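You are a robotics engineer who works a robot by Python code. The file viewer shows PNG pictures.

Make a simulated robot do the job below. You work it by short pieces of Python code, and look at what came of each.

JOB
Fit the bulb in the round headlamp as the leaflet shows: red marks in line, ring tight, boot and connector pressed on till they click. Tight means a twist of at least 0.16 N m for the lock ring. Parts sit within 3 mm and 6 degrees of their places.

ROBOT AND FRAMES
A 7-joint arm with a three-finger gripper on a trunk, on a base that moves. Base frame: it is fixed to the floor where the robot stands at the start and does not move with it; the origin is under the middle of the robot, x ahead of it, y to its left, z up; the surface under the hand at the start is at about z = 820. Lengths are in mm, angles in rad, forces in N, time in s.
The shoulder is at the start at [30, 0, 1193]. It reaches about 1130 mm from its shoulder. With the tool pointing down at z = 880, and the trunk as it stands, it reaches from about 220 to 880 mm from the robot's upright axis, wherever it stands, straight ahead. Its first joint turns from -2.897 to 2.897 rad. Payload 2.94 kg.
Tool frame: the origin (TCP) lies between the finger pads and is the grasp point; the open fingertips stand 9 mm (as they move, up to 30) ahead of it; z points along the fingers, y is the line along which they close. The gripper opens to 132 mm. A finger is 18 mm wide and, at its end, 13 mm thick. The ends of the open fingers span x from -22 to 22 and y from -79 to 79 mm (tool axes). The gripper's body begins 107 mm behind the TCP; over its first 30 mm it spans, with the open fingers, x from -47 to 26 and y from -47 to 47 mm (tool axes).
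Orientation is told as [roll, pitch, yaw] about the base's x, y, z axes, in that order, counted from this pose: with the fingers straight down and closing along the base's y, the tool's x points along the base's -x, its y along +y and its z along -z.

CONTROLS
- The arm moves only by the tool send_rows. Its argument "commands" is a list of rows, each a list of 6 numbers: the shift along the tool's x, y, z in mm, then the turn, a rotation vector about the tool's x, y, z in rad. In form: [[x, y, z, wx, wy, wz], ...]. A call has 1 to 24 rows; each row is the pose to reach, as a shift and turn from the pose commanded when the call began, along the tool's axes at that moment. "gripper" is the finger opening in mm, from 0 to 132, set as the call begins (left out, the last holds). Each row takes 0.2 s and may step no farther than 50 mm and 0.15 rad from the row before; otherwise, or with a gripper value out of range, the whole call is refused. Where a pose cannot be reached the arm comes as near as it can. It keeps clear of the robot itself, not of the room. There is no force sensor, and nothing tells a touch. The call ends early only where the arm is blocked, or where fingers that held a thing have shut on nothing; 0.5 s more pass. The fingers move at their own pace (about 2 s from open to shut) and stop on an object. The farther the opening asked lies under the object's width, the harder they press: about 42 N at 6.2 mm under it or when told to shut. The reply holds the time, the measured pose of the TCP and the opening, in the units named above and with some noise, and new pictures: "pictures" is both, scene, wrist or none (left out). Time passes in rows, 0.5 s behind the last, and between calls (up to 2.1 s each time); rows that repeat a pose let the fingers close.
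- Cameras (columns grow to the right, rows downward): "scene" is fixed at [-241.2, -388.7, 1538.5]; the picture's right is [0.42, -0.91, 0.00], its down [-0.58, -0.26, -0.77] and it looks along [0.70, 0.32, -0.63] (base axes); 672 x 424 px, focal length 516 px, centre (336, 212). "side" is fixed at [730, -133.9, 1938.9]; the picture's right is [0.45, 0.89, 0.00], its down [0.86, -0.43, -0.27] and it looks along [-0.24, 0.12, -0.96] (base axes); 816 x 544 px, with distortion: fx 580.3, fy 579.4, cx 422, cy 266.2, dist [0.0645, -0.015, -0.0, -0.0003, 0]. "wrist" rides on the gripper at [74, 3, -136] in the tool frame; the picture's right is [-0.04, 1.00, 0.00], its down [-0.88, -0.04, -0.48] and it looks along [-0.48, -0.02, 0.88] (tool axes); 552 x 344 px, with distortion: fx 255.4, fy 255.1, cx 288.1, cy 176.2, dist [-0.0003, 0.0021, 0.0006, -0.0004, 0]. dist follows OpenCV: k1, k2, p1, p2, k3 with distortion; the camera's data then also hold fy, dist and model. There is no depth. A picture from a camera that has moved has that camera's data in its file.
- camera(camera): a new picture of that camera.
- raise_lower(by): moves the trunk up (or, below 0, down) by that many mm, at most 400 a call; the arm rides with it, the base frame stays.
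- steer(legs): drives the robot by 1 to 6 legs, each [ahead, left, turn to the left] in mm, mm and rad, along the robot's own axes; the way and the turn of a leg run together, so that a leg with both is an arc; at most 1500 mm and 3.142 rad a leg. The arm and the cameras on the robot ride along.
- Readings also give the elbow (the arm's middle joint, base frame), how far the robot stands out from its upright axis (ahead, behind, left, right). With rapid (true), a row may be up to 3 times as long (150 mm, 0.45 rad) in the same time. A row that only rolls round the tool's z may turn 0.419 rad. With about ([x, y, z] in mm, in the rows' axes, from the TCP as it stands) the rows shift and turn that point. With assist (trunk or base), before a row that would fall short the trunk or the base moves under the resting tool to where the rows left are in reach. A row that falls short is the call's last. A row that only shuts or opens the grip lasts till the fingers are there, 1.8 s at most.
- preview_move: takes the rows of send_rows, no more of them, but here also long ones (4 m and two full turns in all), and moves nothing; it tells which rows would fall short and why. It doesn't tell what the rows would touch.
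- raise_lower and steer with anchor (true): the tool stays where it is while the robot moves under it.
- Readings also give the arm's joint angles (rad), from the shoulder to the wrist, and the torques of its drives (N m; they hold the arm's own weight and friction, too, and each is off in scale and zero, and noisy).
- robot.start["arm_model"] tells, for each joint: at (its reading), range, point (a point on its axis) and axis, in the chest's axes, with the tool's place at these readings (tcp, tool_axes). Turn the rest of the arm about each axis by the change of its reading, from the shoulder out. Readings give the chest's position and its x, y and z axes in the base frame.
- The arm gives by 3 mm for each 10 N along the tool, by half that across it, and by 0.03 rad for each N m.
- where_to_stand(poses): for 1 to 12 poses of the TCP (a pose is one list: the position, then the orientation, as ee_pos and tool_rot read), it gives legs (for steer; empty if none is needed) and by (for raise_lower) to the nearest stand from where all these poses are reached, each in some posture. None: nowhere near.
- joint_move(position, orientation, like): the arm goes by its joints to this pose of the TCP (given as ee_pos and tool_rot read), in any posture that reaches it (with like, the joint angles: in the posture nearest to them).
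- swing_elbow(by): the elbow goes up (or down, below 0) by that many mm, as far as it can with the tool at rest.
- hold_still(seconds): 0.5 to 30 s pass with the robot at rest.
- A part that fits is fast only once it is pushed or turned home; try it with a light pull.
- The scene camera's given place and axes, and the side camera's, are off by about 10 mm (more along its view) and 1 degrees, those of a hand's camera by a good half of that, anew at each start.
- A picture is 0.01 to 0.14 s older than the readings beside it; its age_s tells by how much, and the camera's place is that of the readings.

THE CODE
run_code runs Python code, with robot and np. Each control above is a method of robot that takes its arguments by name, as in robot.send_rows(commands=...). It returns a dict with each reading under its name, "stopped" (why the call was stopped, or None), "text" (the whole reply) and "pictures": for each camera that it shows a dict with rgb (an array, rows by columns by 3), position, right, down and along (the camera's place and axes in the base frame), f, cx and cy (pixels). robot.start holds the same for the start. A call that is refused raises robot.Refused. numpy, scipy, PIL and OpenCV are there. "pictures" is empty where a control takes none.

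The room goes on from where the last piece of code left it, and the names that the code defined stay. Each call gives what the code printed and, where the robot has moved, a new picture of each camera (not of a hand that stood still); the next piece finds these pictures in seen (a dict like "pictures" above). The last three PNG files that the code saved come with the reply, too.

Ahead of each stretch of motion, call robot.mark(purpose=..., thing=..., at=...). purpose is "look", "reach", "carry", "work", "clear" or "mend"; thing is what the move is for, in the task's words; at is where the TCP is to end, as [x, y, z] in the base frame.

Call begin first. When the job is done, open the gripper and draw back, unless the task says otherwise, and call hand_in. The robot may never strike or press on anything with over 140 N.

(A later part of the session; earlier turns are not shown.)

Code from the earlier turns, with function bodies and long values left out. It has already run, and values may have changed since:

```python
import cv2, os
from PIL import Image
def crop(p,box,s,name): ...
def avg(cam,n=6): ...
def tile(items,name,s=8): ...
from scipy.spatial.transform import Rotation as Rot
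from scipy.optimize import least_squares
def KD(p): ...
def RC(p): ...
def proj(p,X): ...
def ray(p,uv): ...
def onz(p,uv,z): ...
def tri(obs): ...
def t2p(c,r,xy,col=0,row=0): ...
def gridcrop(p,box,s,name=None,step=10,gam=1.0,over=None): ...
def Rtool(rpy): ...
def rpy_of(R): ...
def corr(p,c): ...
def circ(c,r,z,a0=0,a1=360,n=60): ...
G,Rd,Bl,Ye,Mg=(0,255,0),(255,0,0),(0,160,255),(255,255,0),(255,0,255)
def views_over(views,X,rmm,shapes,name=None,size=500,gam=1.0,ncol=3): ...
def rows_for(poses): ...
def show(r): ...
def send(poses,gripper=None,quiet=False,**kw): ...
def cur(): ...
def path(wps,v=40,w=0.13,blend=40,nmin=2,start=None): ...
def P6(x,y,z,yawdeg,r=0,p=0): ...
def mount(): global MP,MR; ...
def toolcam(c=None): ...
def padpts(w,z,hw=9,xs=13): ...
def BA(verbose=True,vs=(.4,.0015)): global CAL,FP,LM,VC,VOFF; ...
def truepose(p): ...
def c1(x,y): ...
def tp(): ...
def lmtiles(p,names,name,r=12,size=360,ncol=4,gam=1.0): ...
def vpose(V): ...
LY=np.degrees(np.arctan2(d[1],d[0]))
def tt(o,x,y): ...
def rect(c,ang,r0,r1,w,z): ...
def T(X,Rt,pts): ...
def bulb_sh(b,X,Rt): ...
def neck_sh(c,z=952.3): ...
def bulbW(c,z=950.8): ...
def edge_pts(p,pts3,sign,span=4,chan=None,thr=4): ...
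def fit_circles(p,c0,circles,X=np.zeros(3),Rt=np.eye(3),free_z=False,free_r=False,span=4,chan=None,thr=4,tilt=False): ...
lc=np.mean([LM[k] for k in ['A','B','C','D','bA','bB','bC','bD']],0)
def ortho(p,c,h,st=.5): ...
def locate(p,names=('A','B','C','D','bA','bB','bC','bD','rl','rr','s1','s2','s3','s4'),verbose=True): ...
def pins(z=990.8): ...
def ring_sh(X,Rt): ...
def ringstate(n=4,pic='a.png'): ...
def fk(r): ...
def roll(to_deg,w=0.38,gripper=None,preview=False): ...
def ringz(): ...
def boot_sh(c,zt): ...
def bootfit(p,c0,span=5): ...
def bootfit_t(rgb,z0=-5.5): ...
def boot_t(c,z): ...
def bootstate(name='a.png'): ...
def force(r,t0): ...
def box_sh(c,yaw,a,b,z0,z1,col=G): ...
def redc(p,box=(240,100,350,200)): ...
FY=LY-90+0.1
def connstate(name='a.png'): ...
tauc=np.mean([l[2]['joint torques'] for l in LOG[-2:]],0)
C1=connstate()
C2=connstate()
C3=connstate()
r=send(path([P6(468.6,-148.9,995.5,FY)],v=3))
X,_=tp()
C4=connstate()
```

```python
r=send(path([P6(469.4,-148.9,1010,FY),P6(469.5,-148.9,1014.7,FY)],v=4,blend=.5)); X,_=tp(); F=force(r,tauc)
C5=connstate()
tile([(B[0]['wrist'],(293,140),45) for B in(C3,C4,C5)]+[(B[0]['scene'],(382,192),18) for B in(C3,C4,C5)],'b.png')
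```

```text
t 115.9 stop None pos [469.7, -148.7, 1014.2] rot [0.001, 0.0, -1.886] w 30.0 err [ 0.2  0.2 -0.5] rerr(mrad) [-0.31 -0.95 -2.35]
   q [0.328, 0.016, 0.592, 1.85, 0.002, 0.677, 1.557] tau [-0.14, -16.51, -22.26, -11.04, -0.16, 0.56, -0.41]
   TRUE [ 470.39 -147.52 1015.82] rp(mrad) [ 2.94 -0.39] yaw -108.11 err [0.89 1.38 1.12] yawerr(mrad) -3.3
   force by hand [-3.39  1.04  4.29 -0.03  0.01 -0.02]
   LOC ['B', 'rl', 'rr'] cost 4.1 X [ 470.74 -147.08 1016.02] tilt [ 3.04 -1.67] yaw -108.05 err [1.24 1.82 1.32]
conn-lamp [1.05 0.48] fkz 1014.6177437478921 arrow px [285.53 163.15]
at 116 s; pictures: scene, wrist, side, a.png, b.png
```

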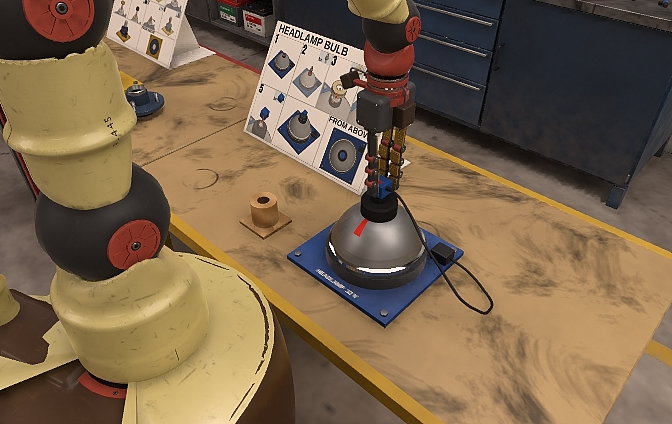

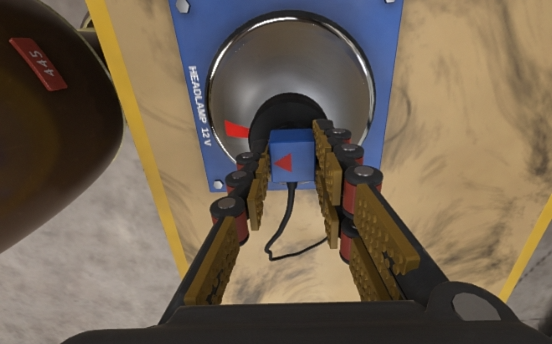

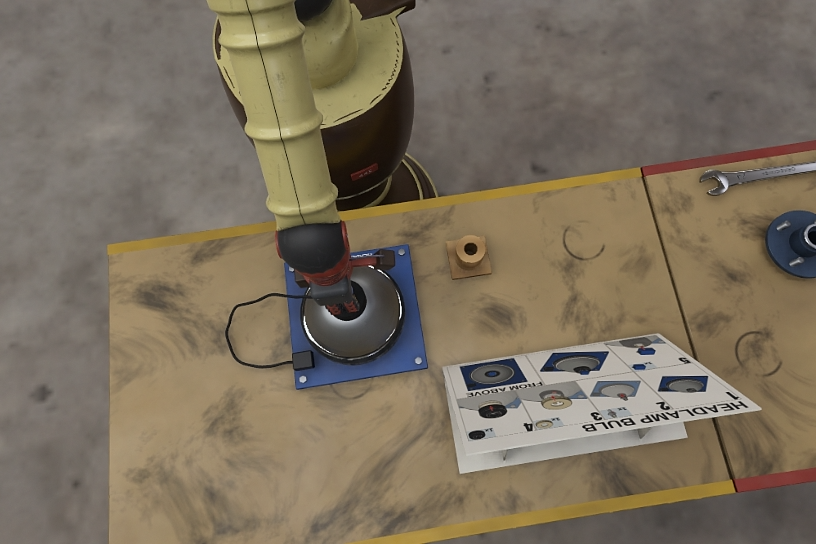

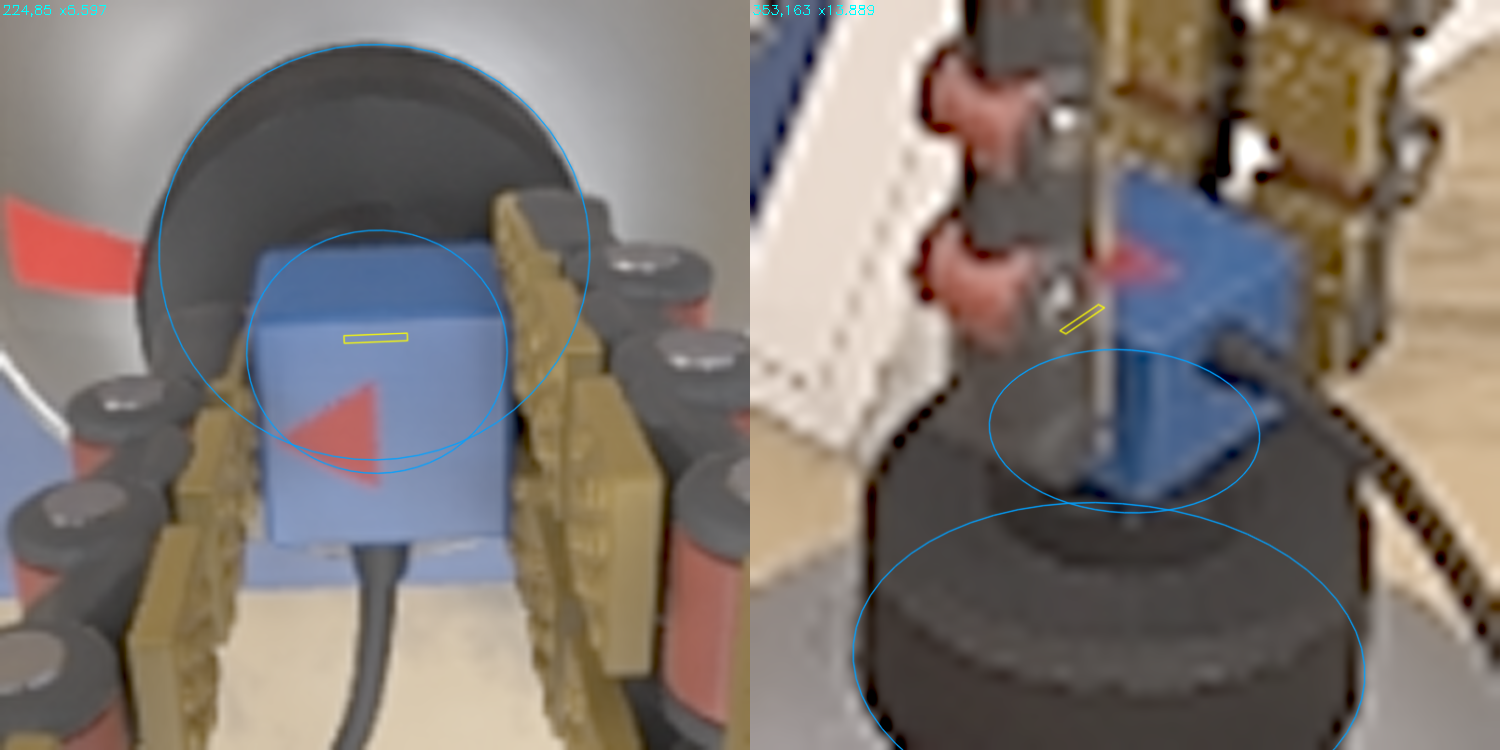

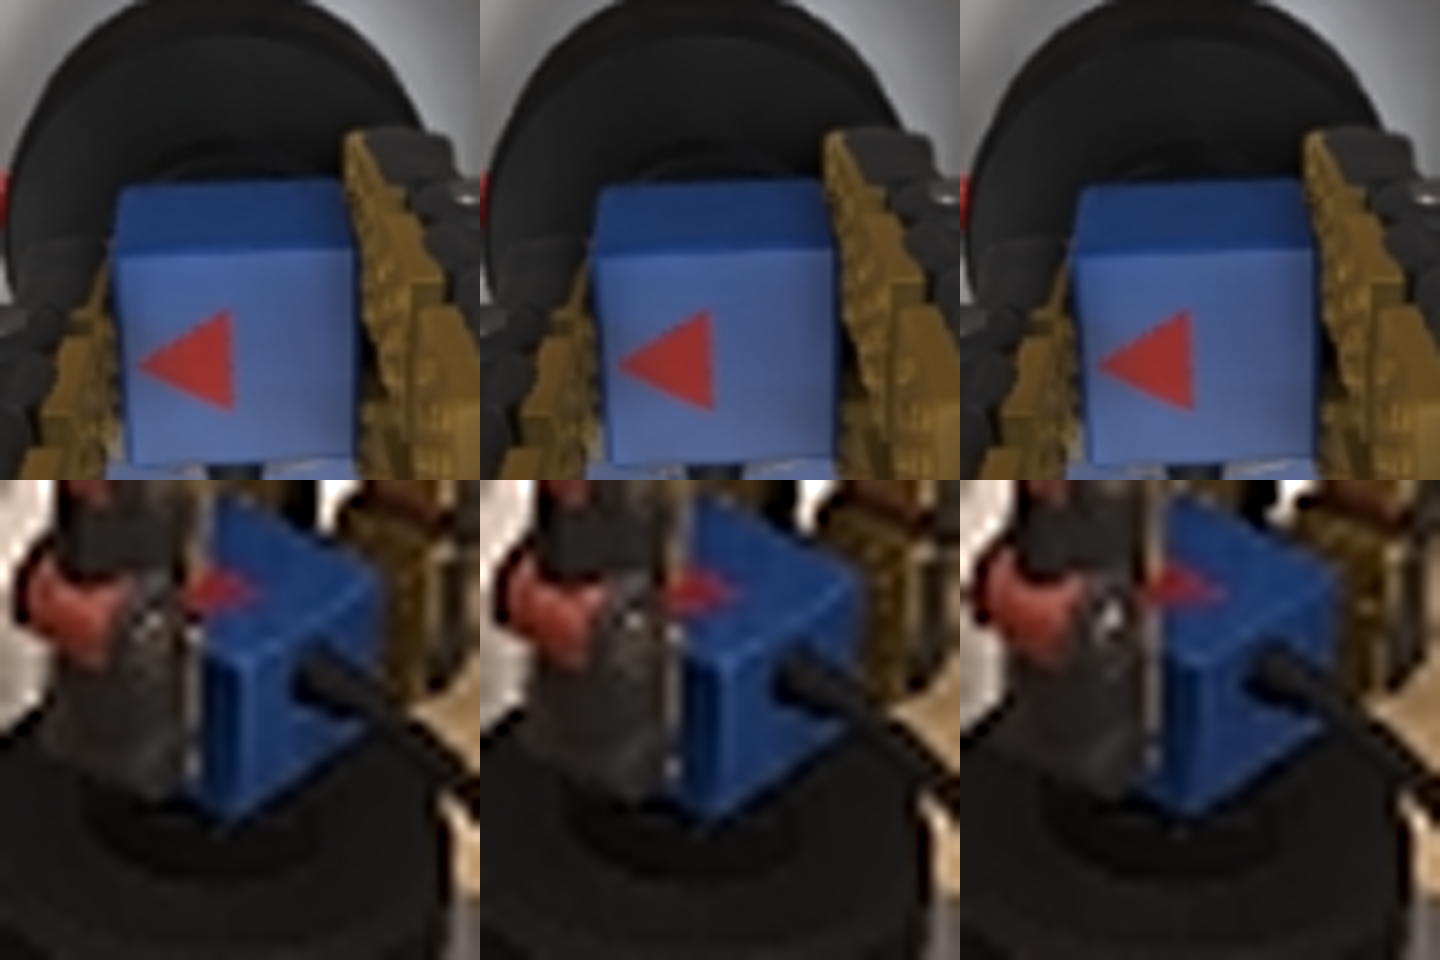

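```python
def relmotion(Ca,Cb):
    qa=Ca[1]; ga=cv2.cvtColor(np.clip(Ca[0]['wrist']['rgb'],0,255).astype(np.uint8),cv2.COLOR_RGB2GRAY); gb=cv2.cvtColor(np.clip(Cb[0]['wrist']['rgb'],0,255).astype(np.uint8),cv2.COLOR_RGB2GRAY)
    m=np.zeros_like(ga); m[5:175,150:205]=255; m[5:150,385:540]=255; m[150:280,440:510]=255; m[115:142,218:246]=255; m[3:20,170:200]=255
    pa=cv2.goodFeaturesToTrack(ga,150,0.003,5,mask=m); pb,ok,er=cv2.calcOpticalFlowPyrLK(ga,gb,pa,None,winSize=(11,11),maxLevel=1)
    pa=pa[:,0]+.5;pb=pb[:,0]+.5; Xs=[]
    for u in pa:
        P_=onz(qa,u,829.7); d=Rot.from_euler('z',-LY,degrees=True).apply(P_-lc)
        Xs.append(onz(qa,u,920) if 216<u[0]<248 and 110<u[1]<145 else P_ if max(abs(d[0]),abs(d[1]))<128 else onz(qa,u,821))
    Xs=np.array(Xs)
    s=least_squares(lambda x:(proj(corr(qa,x),Xs)-pb).ravel(),np.zeros(6),x_scale='jac',loss='soft_l1',f_scale=.08)
    X0,R0_=vpose(qa); X1,R1_=vpose(corr(qa,s.x))
    print('conn shift',T(X1,R1_,[0,0,36])[0]-T(X0,R0_,[0,0,36])[0],'rot mrad',1000*Rot.from_matrix(R1_@R0_.T).as_rotvec(),'med res',np.median(abs(s.fun)).round(3),len(pa))
for a,b_ in((C1,C2),(C3,C4),(C4,C5),(C3,C5)): relmotion(a,b_)
SCc=dict(VC['sc'],rgb=C4[0]['scene']['rgb'])
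ims=[views_over([SCc],[lc[0],lc[1],987],34,box_sh(lc,LY,29.5,29.5,z,z+23.8)+[(circ(lc,17.5,977),Bl)],None,size=520,ncol=1,gam=.55) for z in(977.5,979,980.5)]
Image.fromarray(np.hstack(ims)).save('a.png')
```

```text
conn shift [ 0.07  0.37 -4.55] rot mrad [-1.56 -0.32 -0.3 ] med res 0.196 150
conn shift [-0.93 -0.11 -0.55] rot mrad [ 0.66 -7.3   0.33] med res 0.546 122
conn shift [0.46 0.68 0.4 ] rot mrad [1.18 8.14 0.09] med res 0.168 109
conn shift [-0.51  0.52 -0.24] rot mrad [1.86 0.73 0.2 ] med res 0.314 122
at 116 s; pictures: a.png
```

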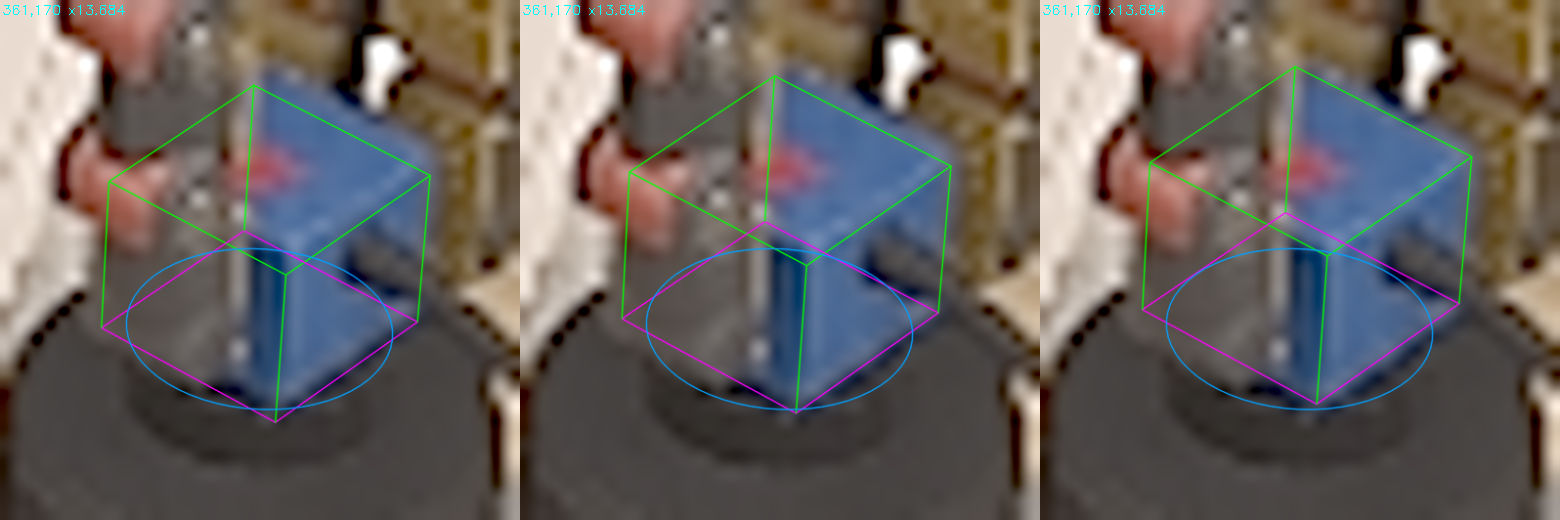

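```python
r=send(path([P6(469.3,-148.9,1000,FY),P6(468.6,-148.9,988,FY)],v=5,blend=.5)); X,_=tp(); F=force(r,tauc)
C6=connstate()
tile([(B[0]['wrist'],(293,140),45) for B in(C4,C5,C6)]+[(B[0]['scene'],(382,192),18) for B in(C4,C5,C6)],'b.png')
```

```text
t 117.7 stop None pos [468.7, -147.9, 1008.5] rot [0.011, 0.0, -1.884] w 30.0 err [ 0.1  1.  20.5] rerr(mrad) [ -3.39 -10.47  -0.35]
   q [0.326, 0.037, 0.6, 1.84, 0.0, 0.656, 1.559] tau [-0.05, 0.1, -4.45, -0.11, -0.08, -1.63, -0.44]
   TRUE [ 470.52 -146.95 1007.75] rp(mrad) [10.24  1.74] yaw -108.12 err [ 1.92  1.95 19.75] yawerr(mrad) -3.4
   force by hand [  3.04  -0.95 -40.56  -0.08  -0.3    0.  ]
   LOC ['B', 'rl', 'rr'] cost 3.9 X [ 470.49 -147.21 1008.27] tilt [ 9.8 -3.1] yaw -108.05 err [ 1.89  1.69 20.27]
conn-lamp [1.04 0.3 ] fkz 1007.9447288038441 arrow px [285.22 167.75]
at 118 s; pictures: scene, wrist, side, a.png, b.png
```

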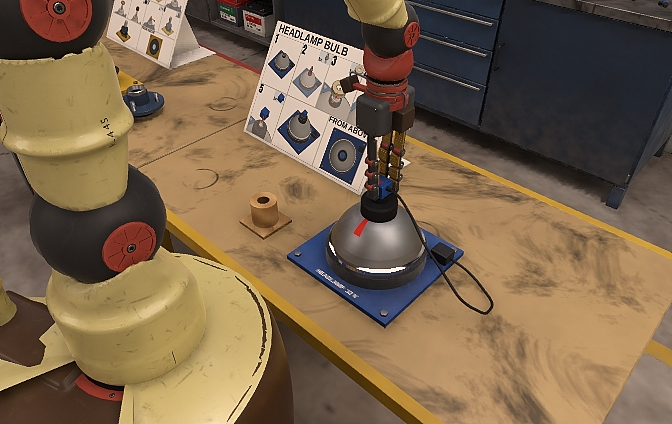

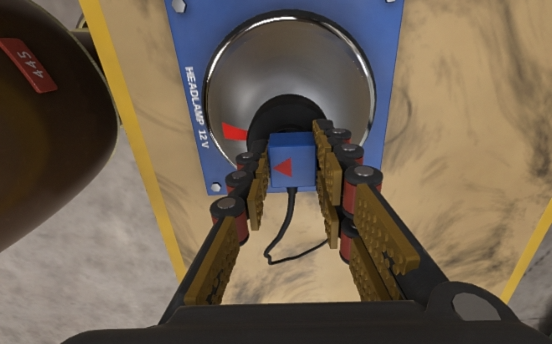

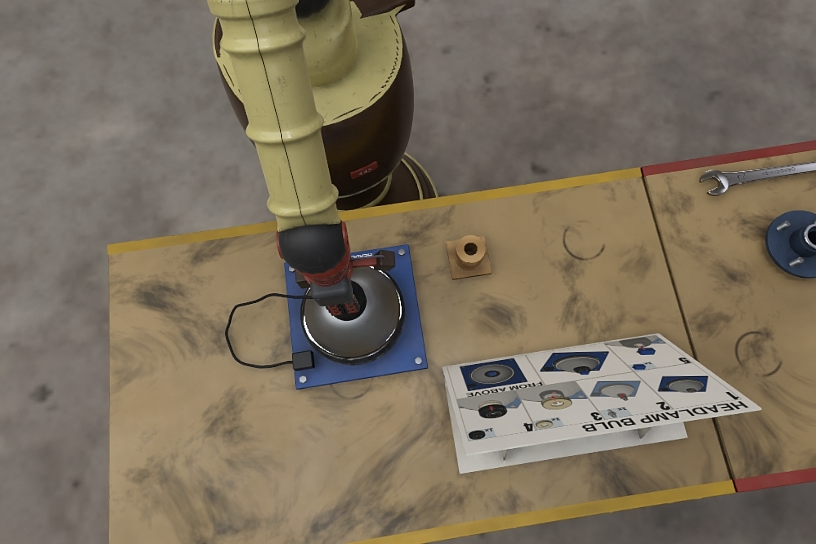

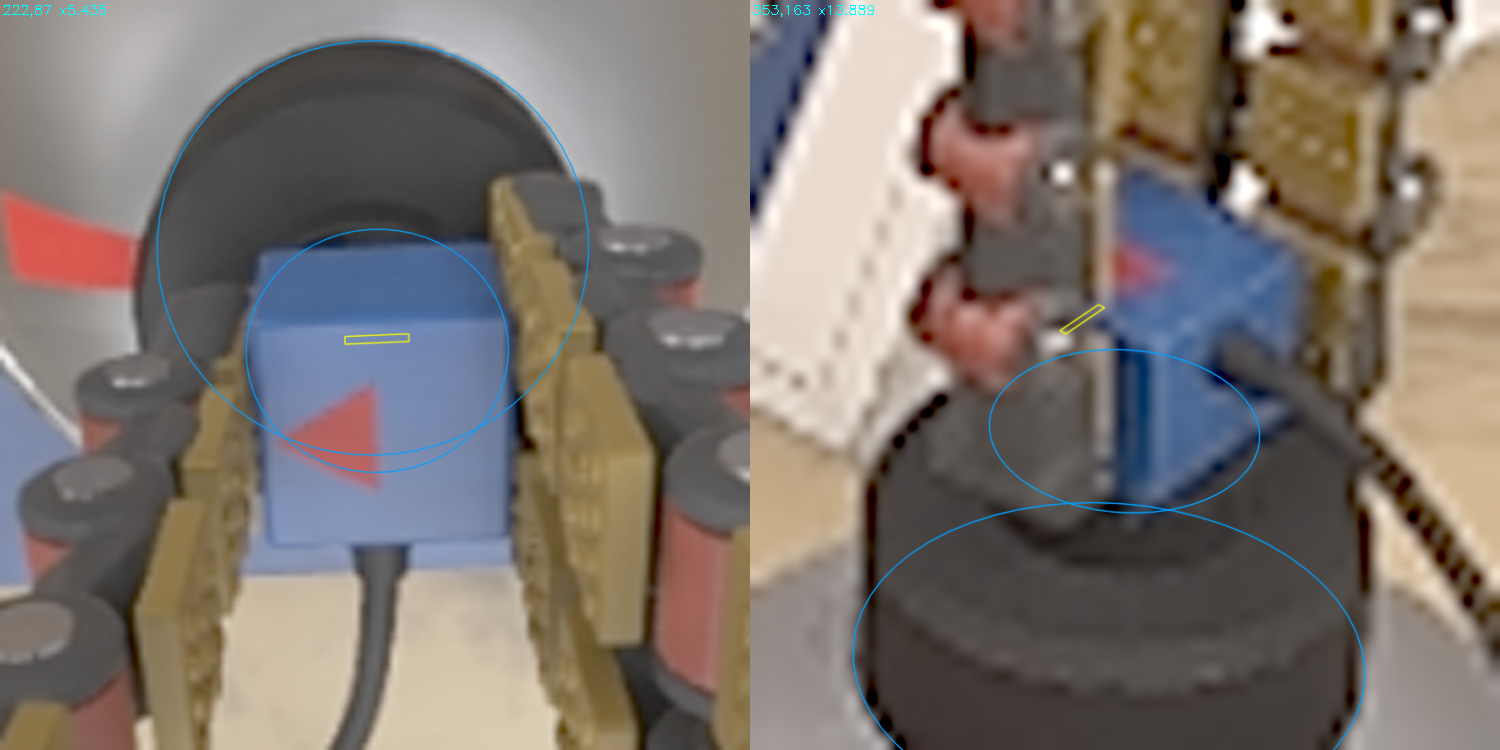

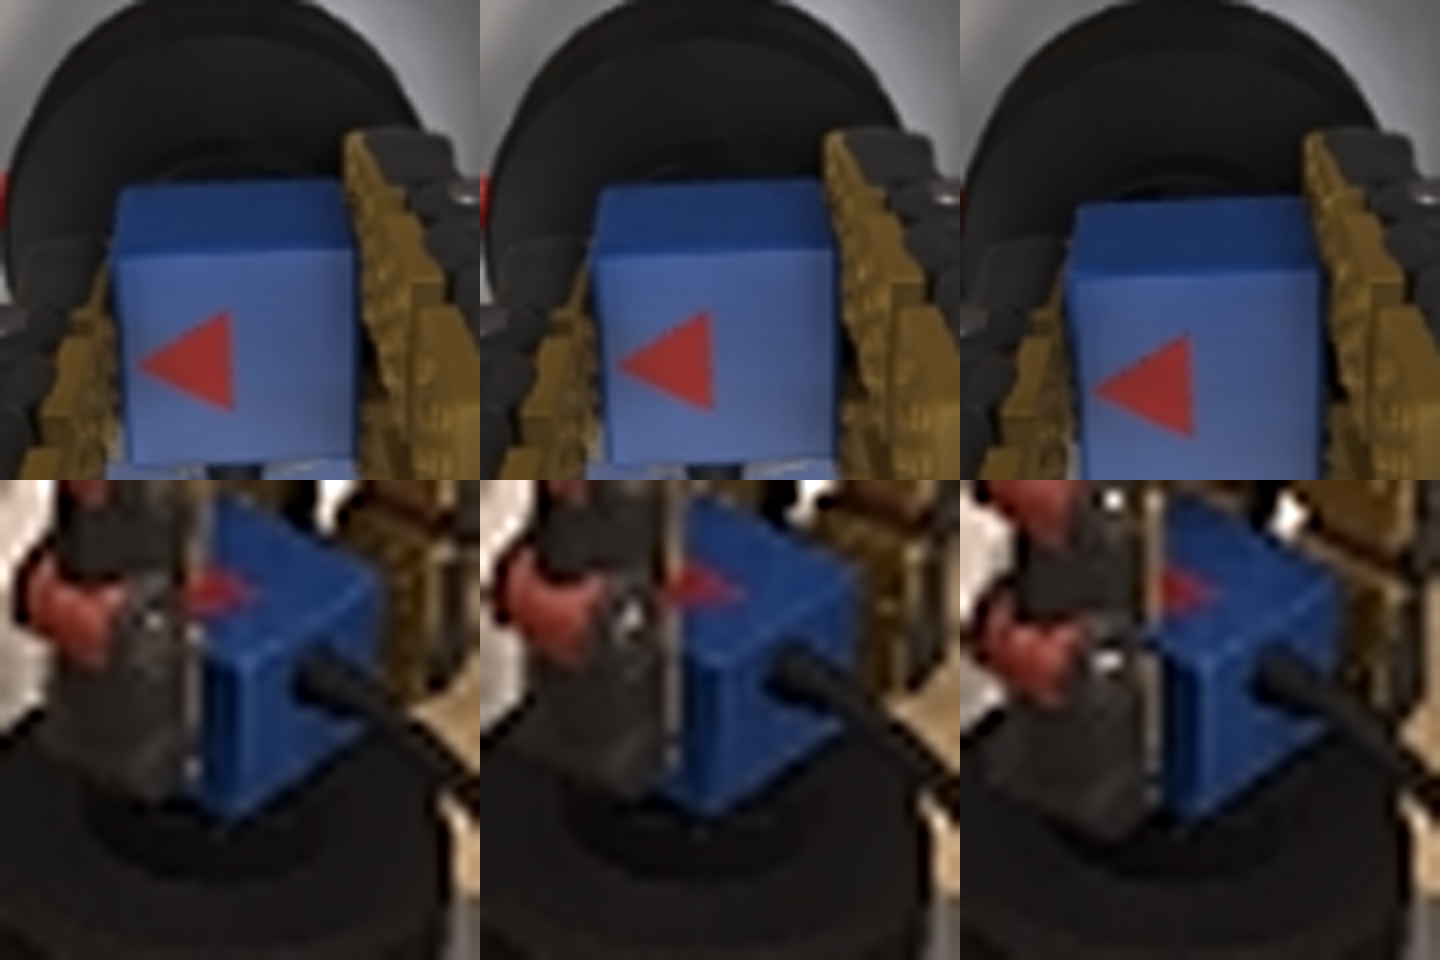

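```python
r=send(path([P6(469.5,-148.8,1004,FY),P6(469.8,-148.8,1009.3,FY)],v=4.5,blend=.5)); X,_=tp(); F=force(r,tauc)
C7=connstate()
tile([(B[0]['wrist'],(293,140),45) for B in(C5,C6,C7)]+[(B[0]['scene'],(382,192),18) for B in(C5,C6,C7)],'b.png')
```

```text
t 119.2 stop None pos [468.3, -148.1, 1008.9] rot [-0.001, 0.001, -1.886] w 30.0 err [-1.5  0.7 -0.4] rerr(mrad) [ 1.26  0.64 -2.35]
   q [0.328, 0.024, 0.599, 1.848, 0.002, 0.665, 1.555] tau [-1.25, -17.95, -23.8, -11.77, -0.08, 0.42, -0.39]
   TRUE [ 471.74 -147.38 1007.65] rp(mrad) [0.04 0.72] yaw -108.06 err [ 1.94  1.42 -1.65] yawerr(mrad) -2.3
   force by hand [-2.59  2.36  7.11 -0.15  0.02 -0.03]
   LOC ['B', 'rl', 'rr'] cost 5.0 X [ 470.52 -147.24 1008.3 ] tilt [-1.44 -0.17] yaw -108.0 err [ 0.72  1.56 -1.  ]
conn-lamp [0.67 0.37] fkz 1009.4894782685034 arrow px [285.25 167.8 ]
at 119 s; pictures: scene, wrist, side, a.png, b.png
```

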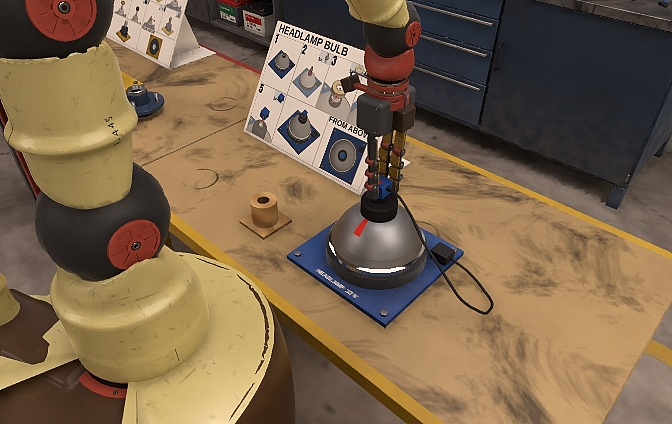

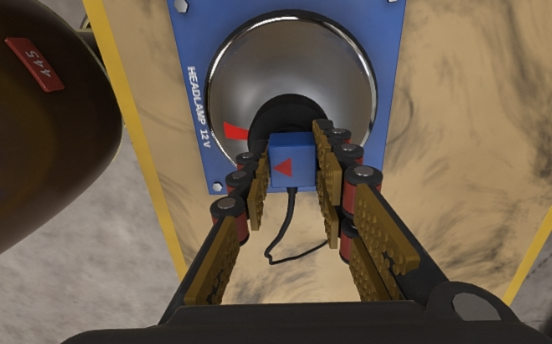

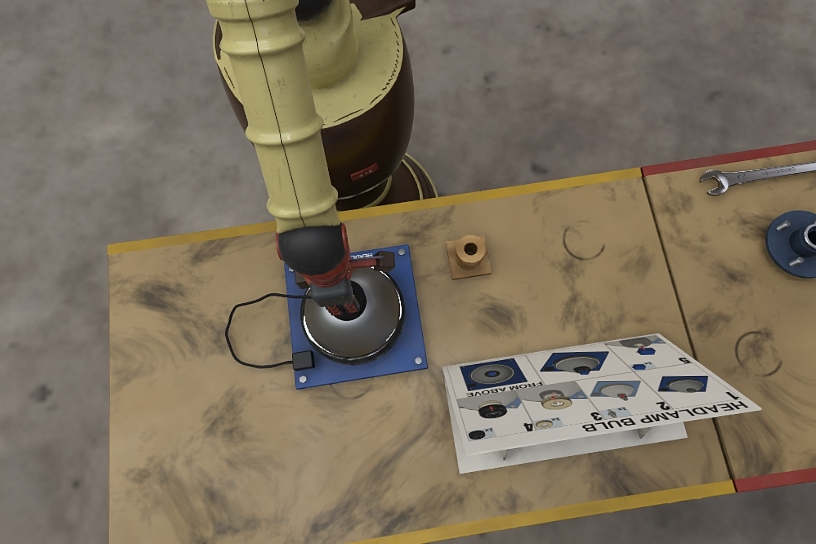

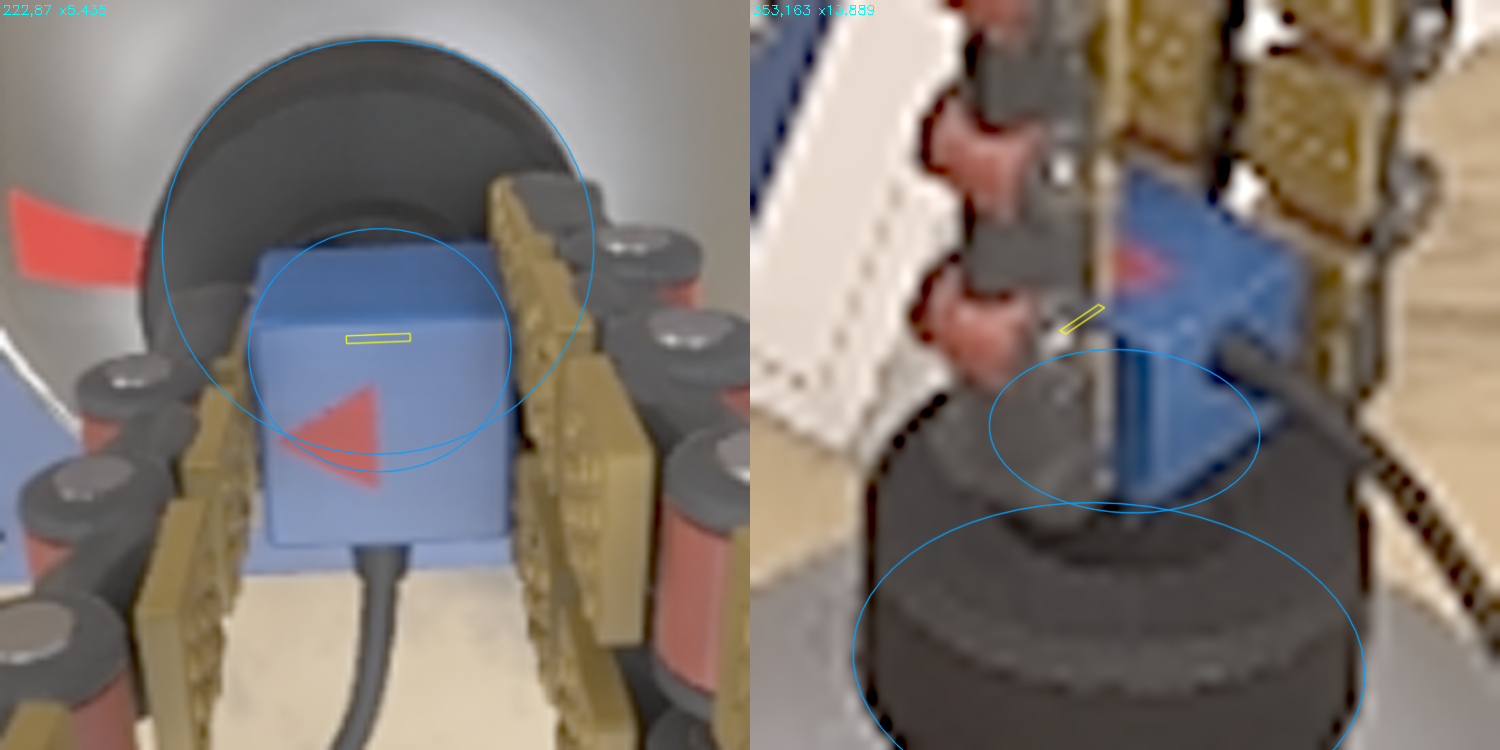

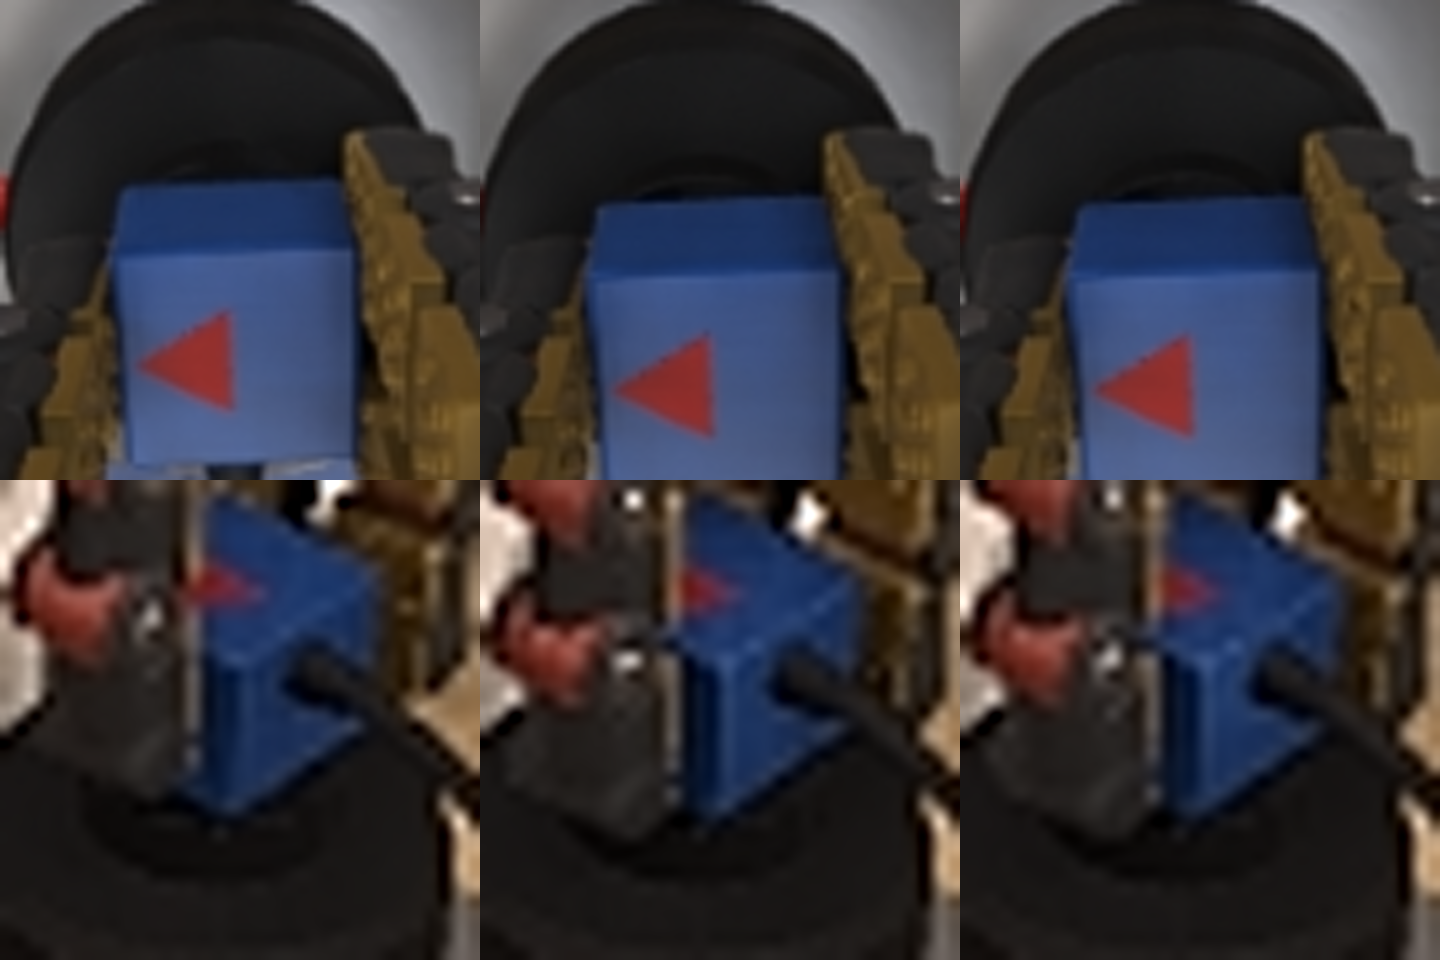

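```python
robot.mark(purpose='clear',thing='connector',at=[455,-149,1150])
r=send([P6(470,-148.8,1007.5,FY)]*2,gripper=100)
assert r['width']>55
r=send(path([P6(470,-148.8,1080,FY),P6(455,-149,1150,FY)],v=32,blend=30))
AF={c:avg(c,8) for c in ['scene','wrist','side']}
q,X,Rt,ob=locate(AF['wrist'])
V=[q,dict(VC['sc'],rgb=AF['scene']['rgb']),dict(VC['sd'],rgb=AF['side']['rgb'])]
a=views_over(V,[lc[0],lc[1],975],60,box_sh(lc,LY,29.5,29.5,979,1003)[:1]+[(circ(lc,34,938.7),Bl)],None,size=520,gam=.6)
b_=views_over(V,[lc[0],lc[1],975],60,[],None,size=520,gam=.6)
Image.fromarray(np.vstack([a,b_])).save('a.png')
```

```text
t 120.6 stop None pos [468.4, -147.5, 1008.9] rot [-0.002, 0.001, -1.887] w 99.8 err [-1.6  1.3  1.4] rerr(mrad) [ 1.57  1.59 -3.35]
   q [0.326, 0.028, 0.599, 1.847, 0.002, 0.668, 1.559] tau [-0.82, -16.15, -21.81, -10.71, -0.12, -0.21, -0.41]
t 123.1 stop None pos [454.0, -149.2, 1150.8] rot [-0.002, 0.001, -1.887] w 99.8 err [-1.  -0.2  0.8] rerr(mrad) [ 1.57  1.59 -3.35]
   q [0.342, -0.129, 0.447, 1.845, 0.0, 0.977, 1.545] tau [0.04, -13.17, -20.73, -13.7, -0.14, -0.38, -0.43]
   LOC ['B', 'bA', 'bB', 'bC', 'rl', 'rr'] cost 2.3 X [ 455.09 -148.24 1151.61] tilt [-0.81  0.19] yaw -108.07 err [0.09 0.76 1.61]
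at 123 s; pictures: scene, wrist, side, a.png
```

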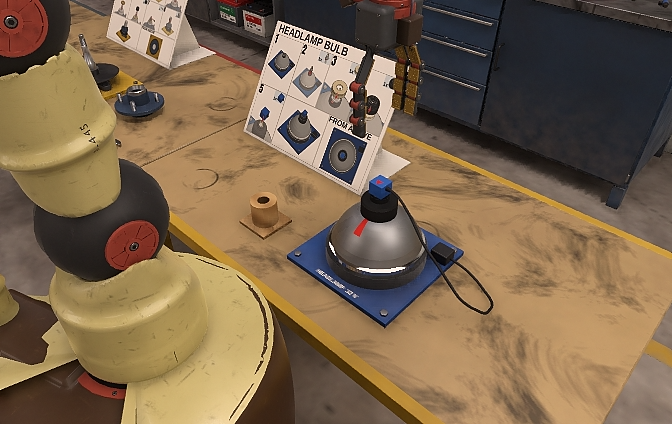

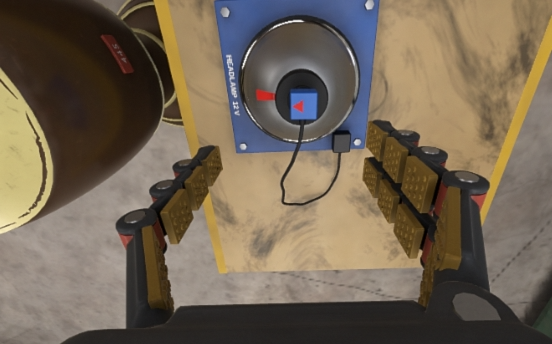

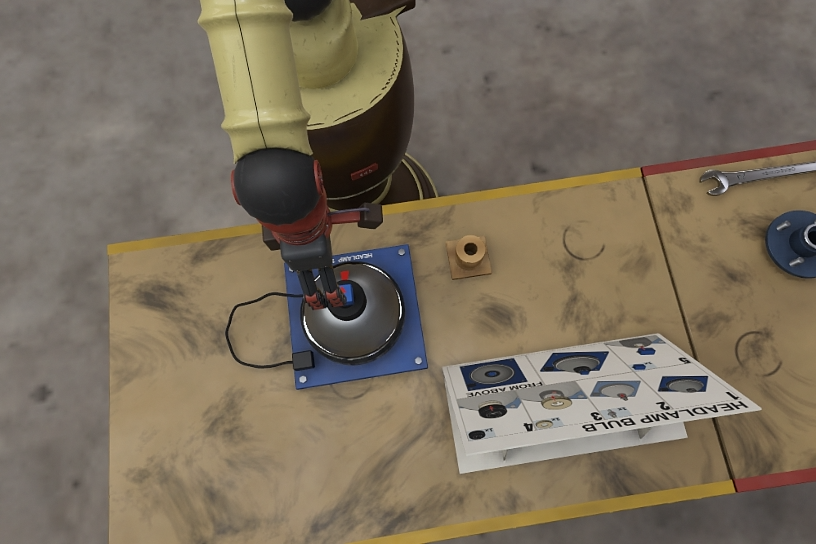

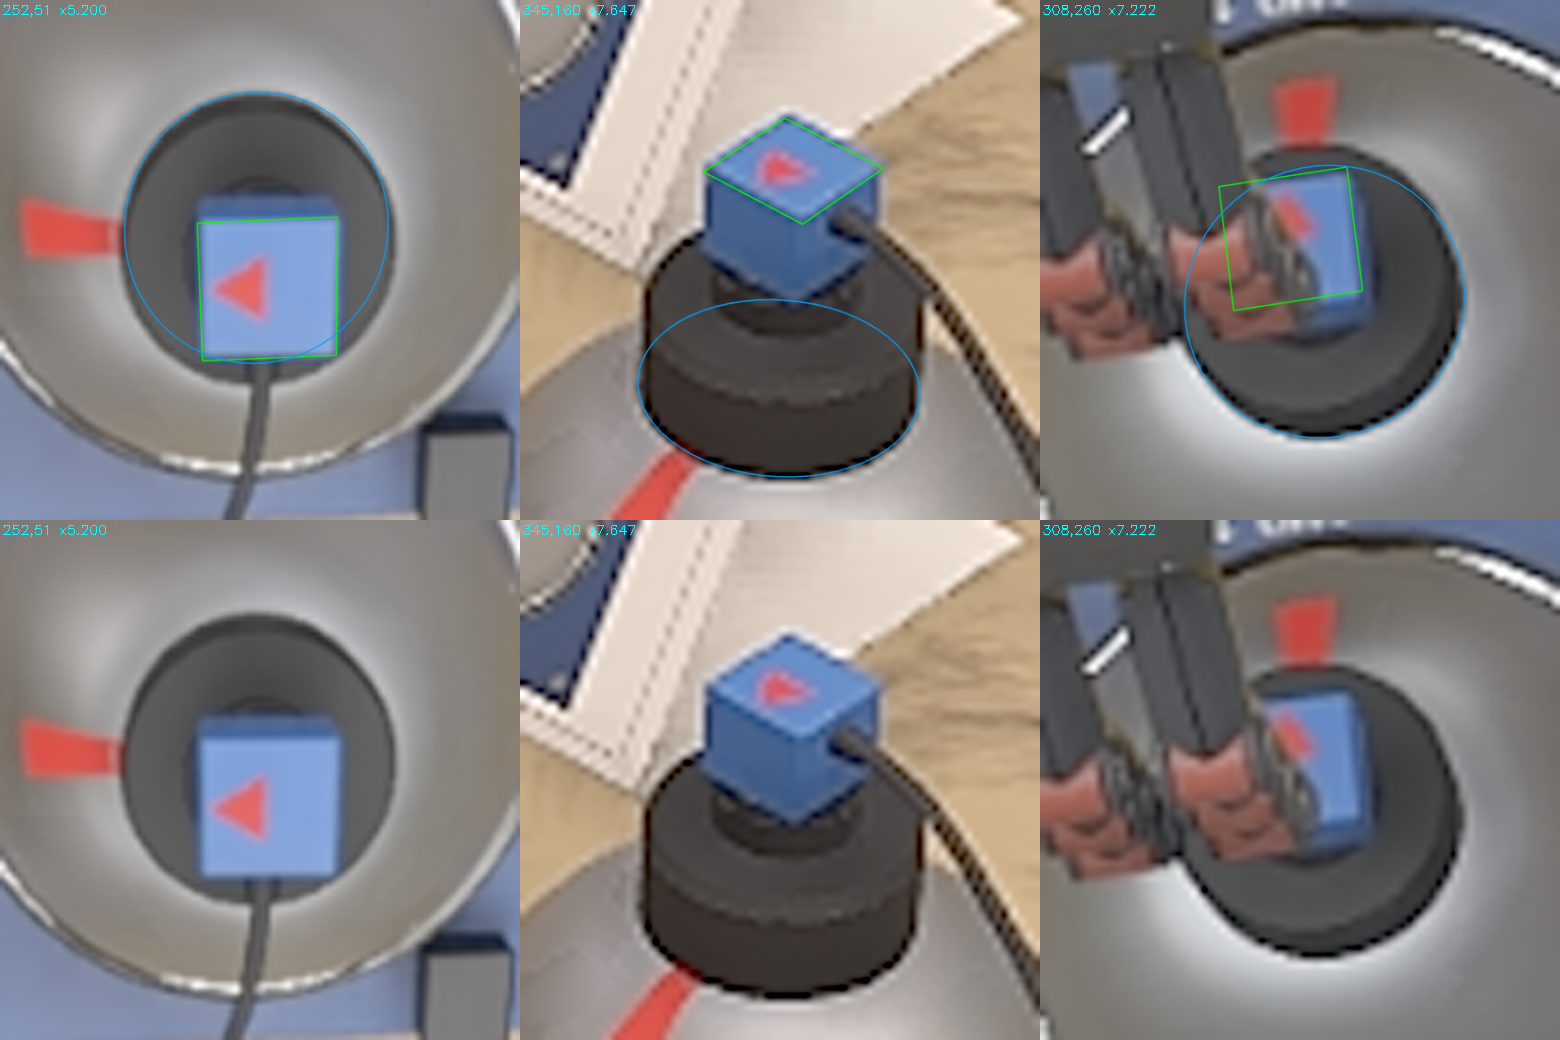

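Request:
hand_in()

```text
Handed in.
```

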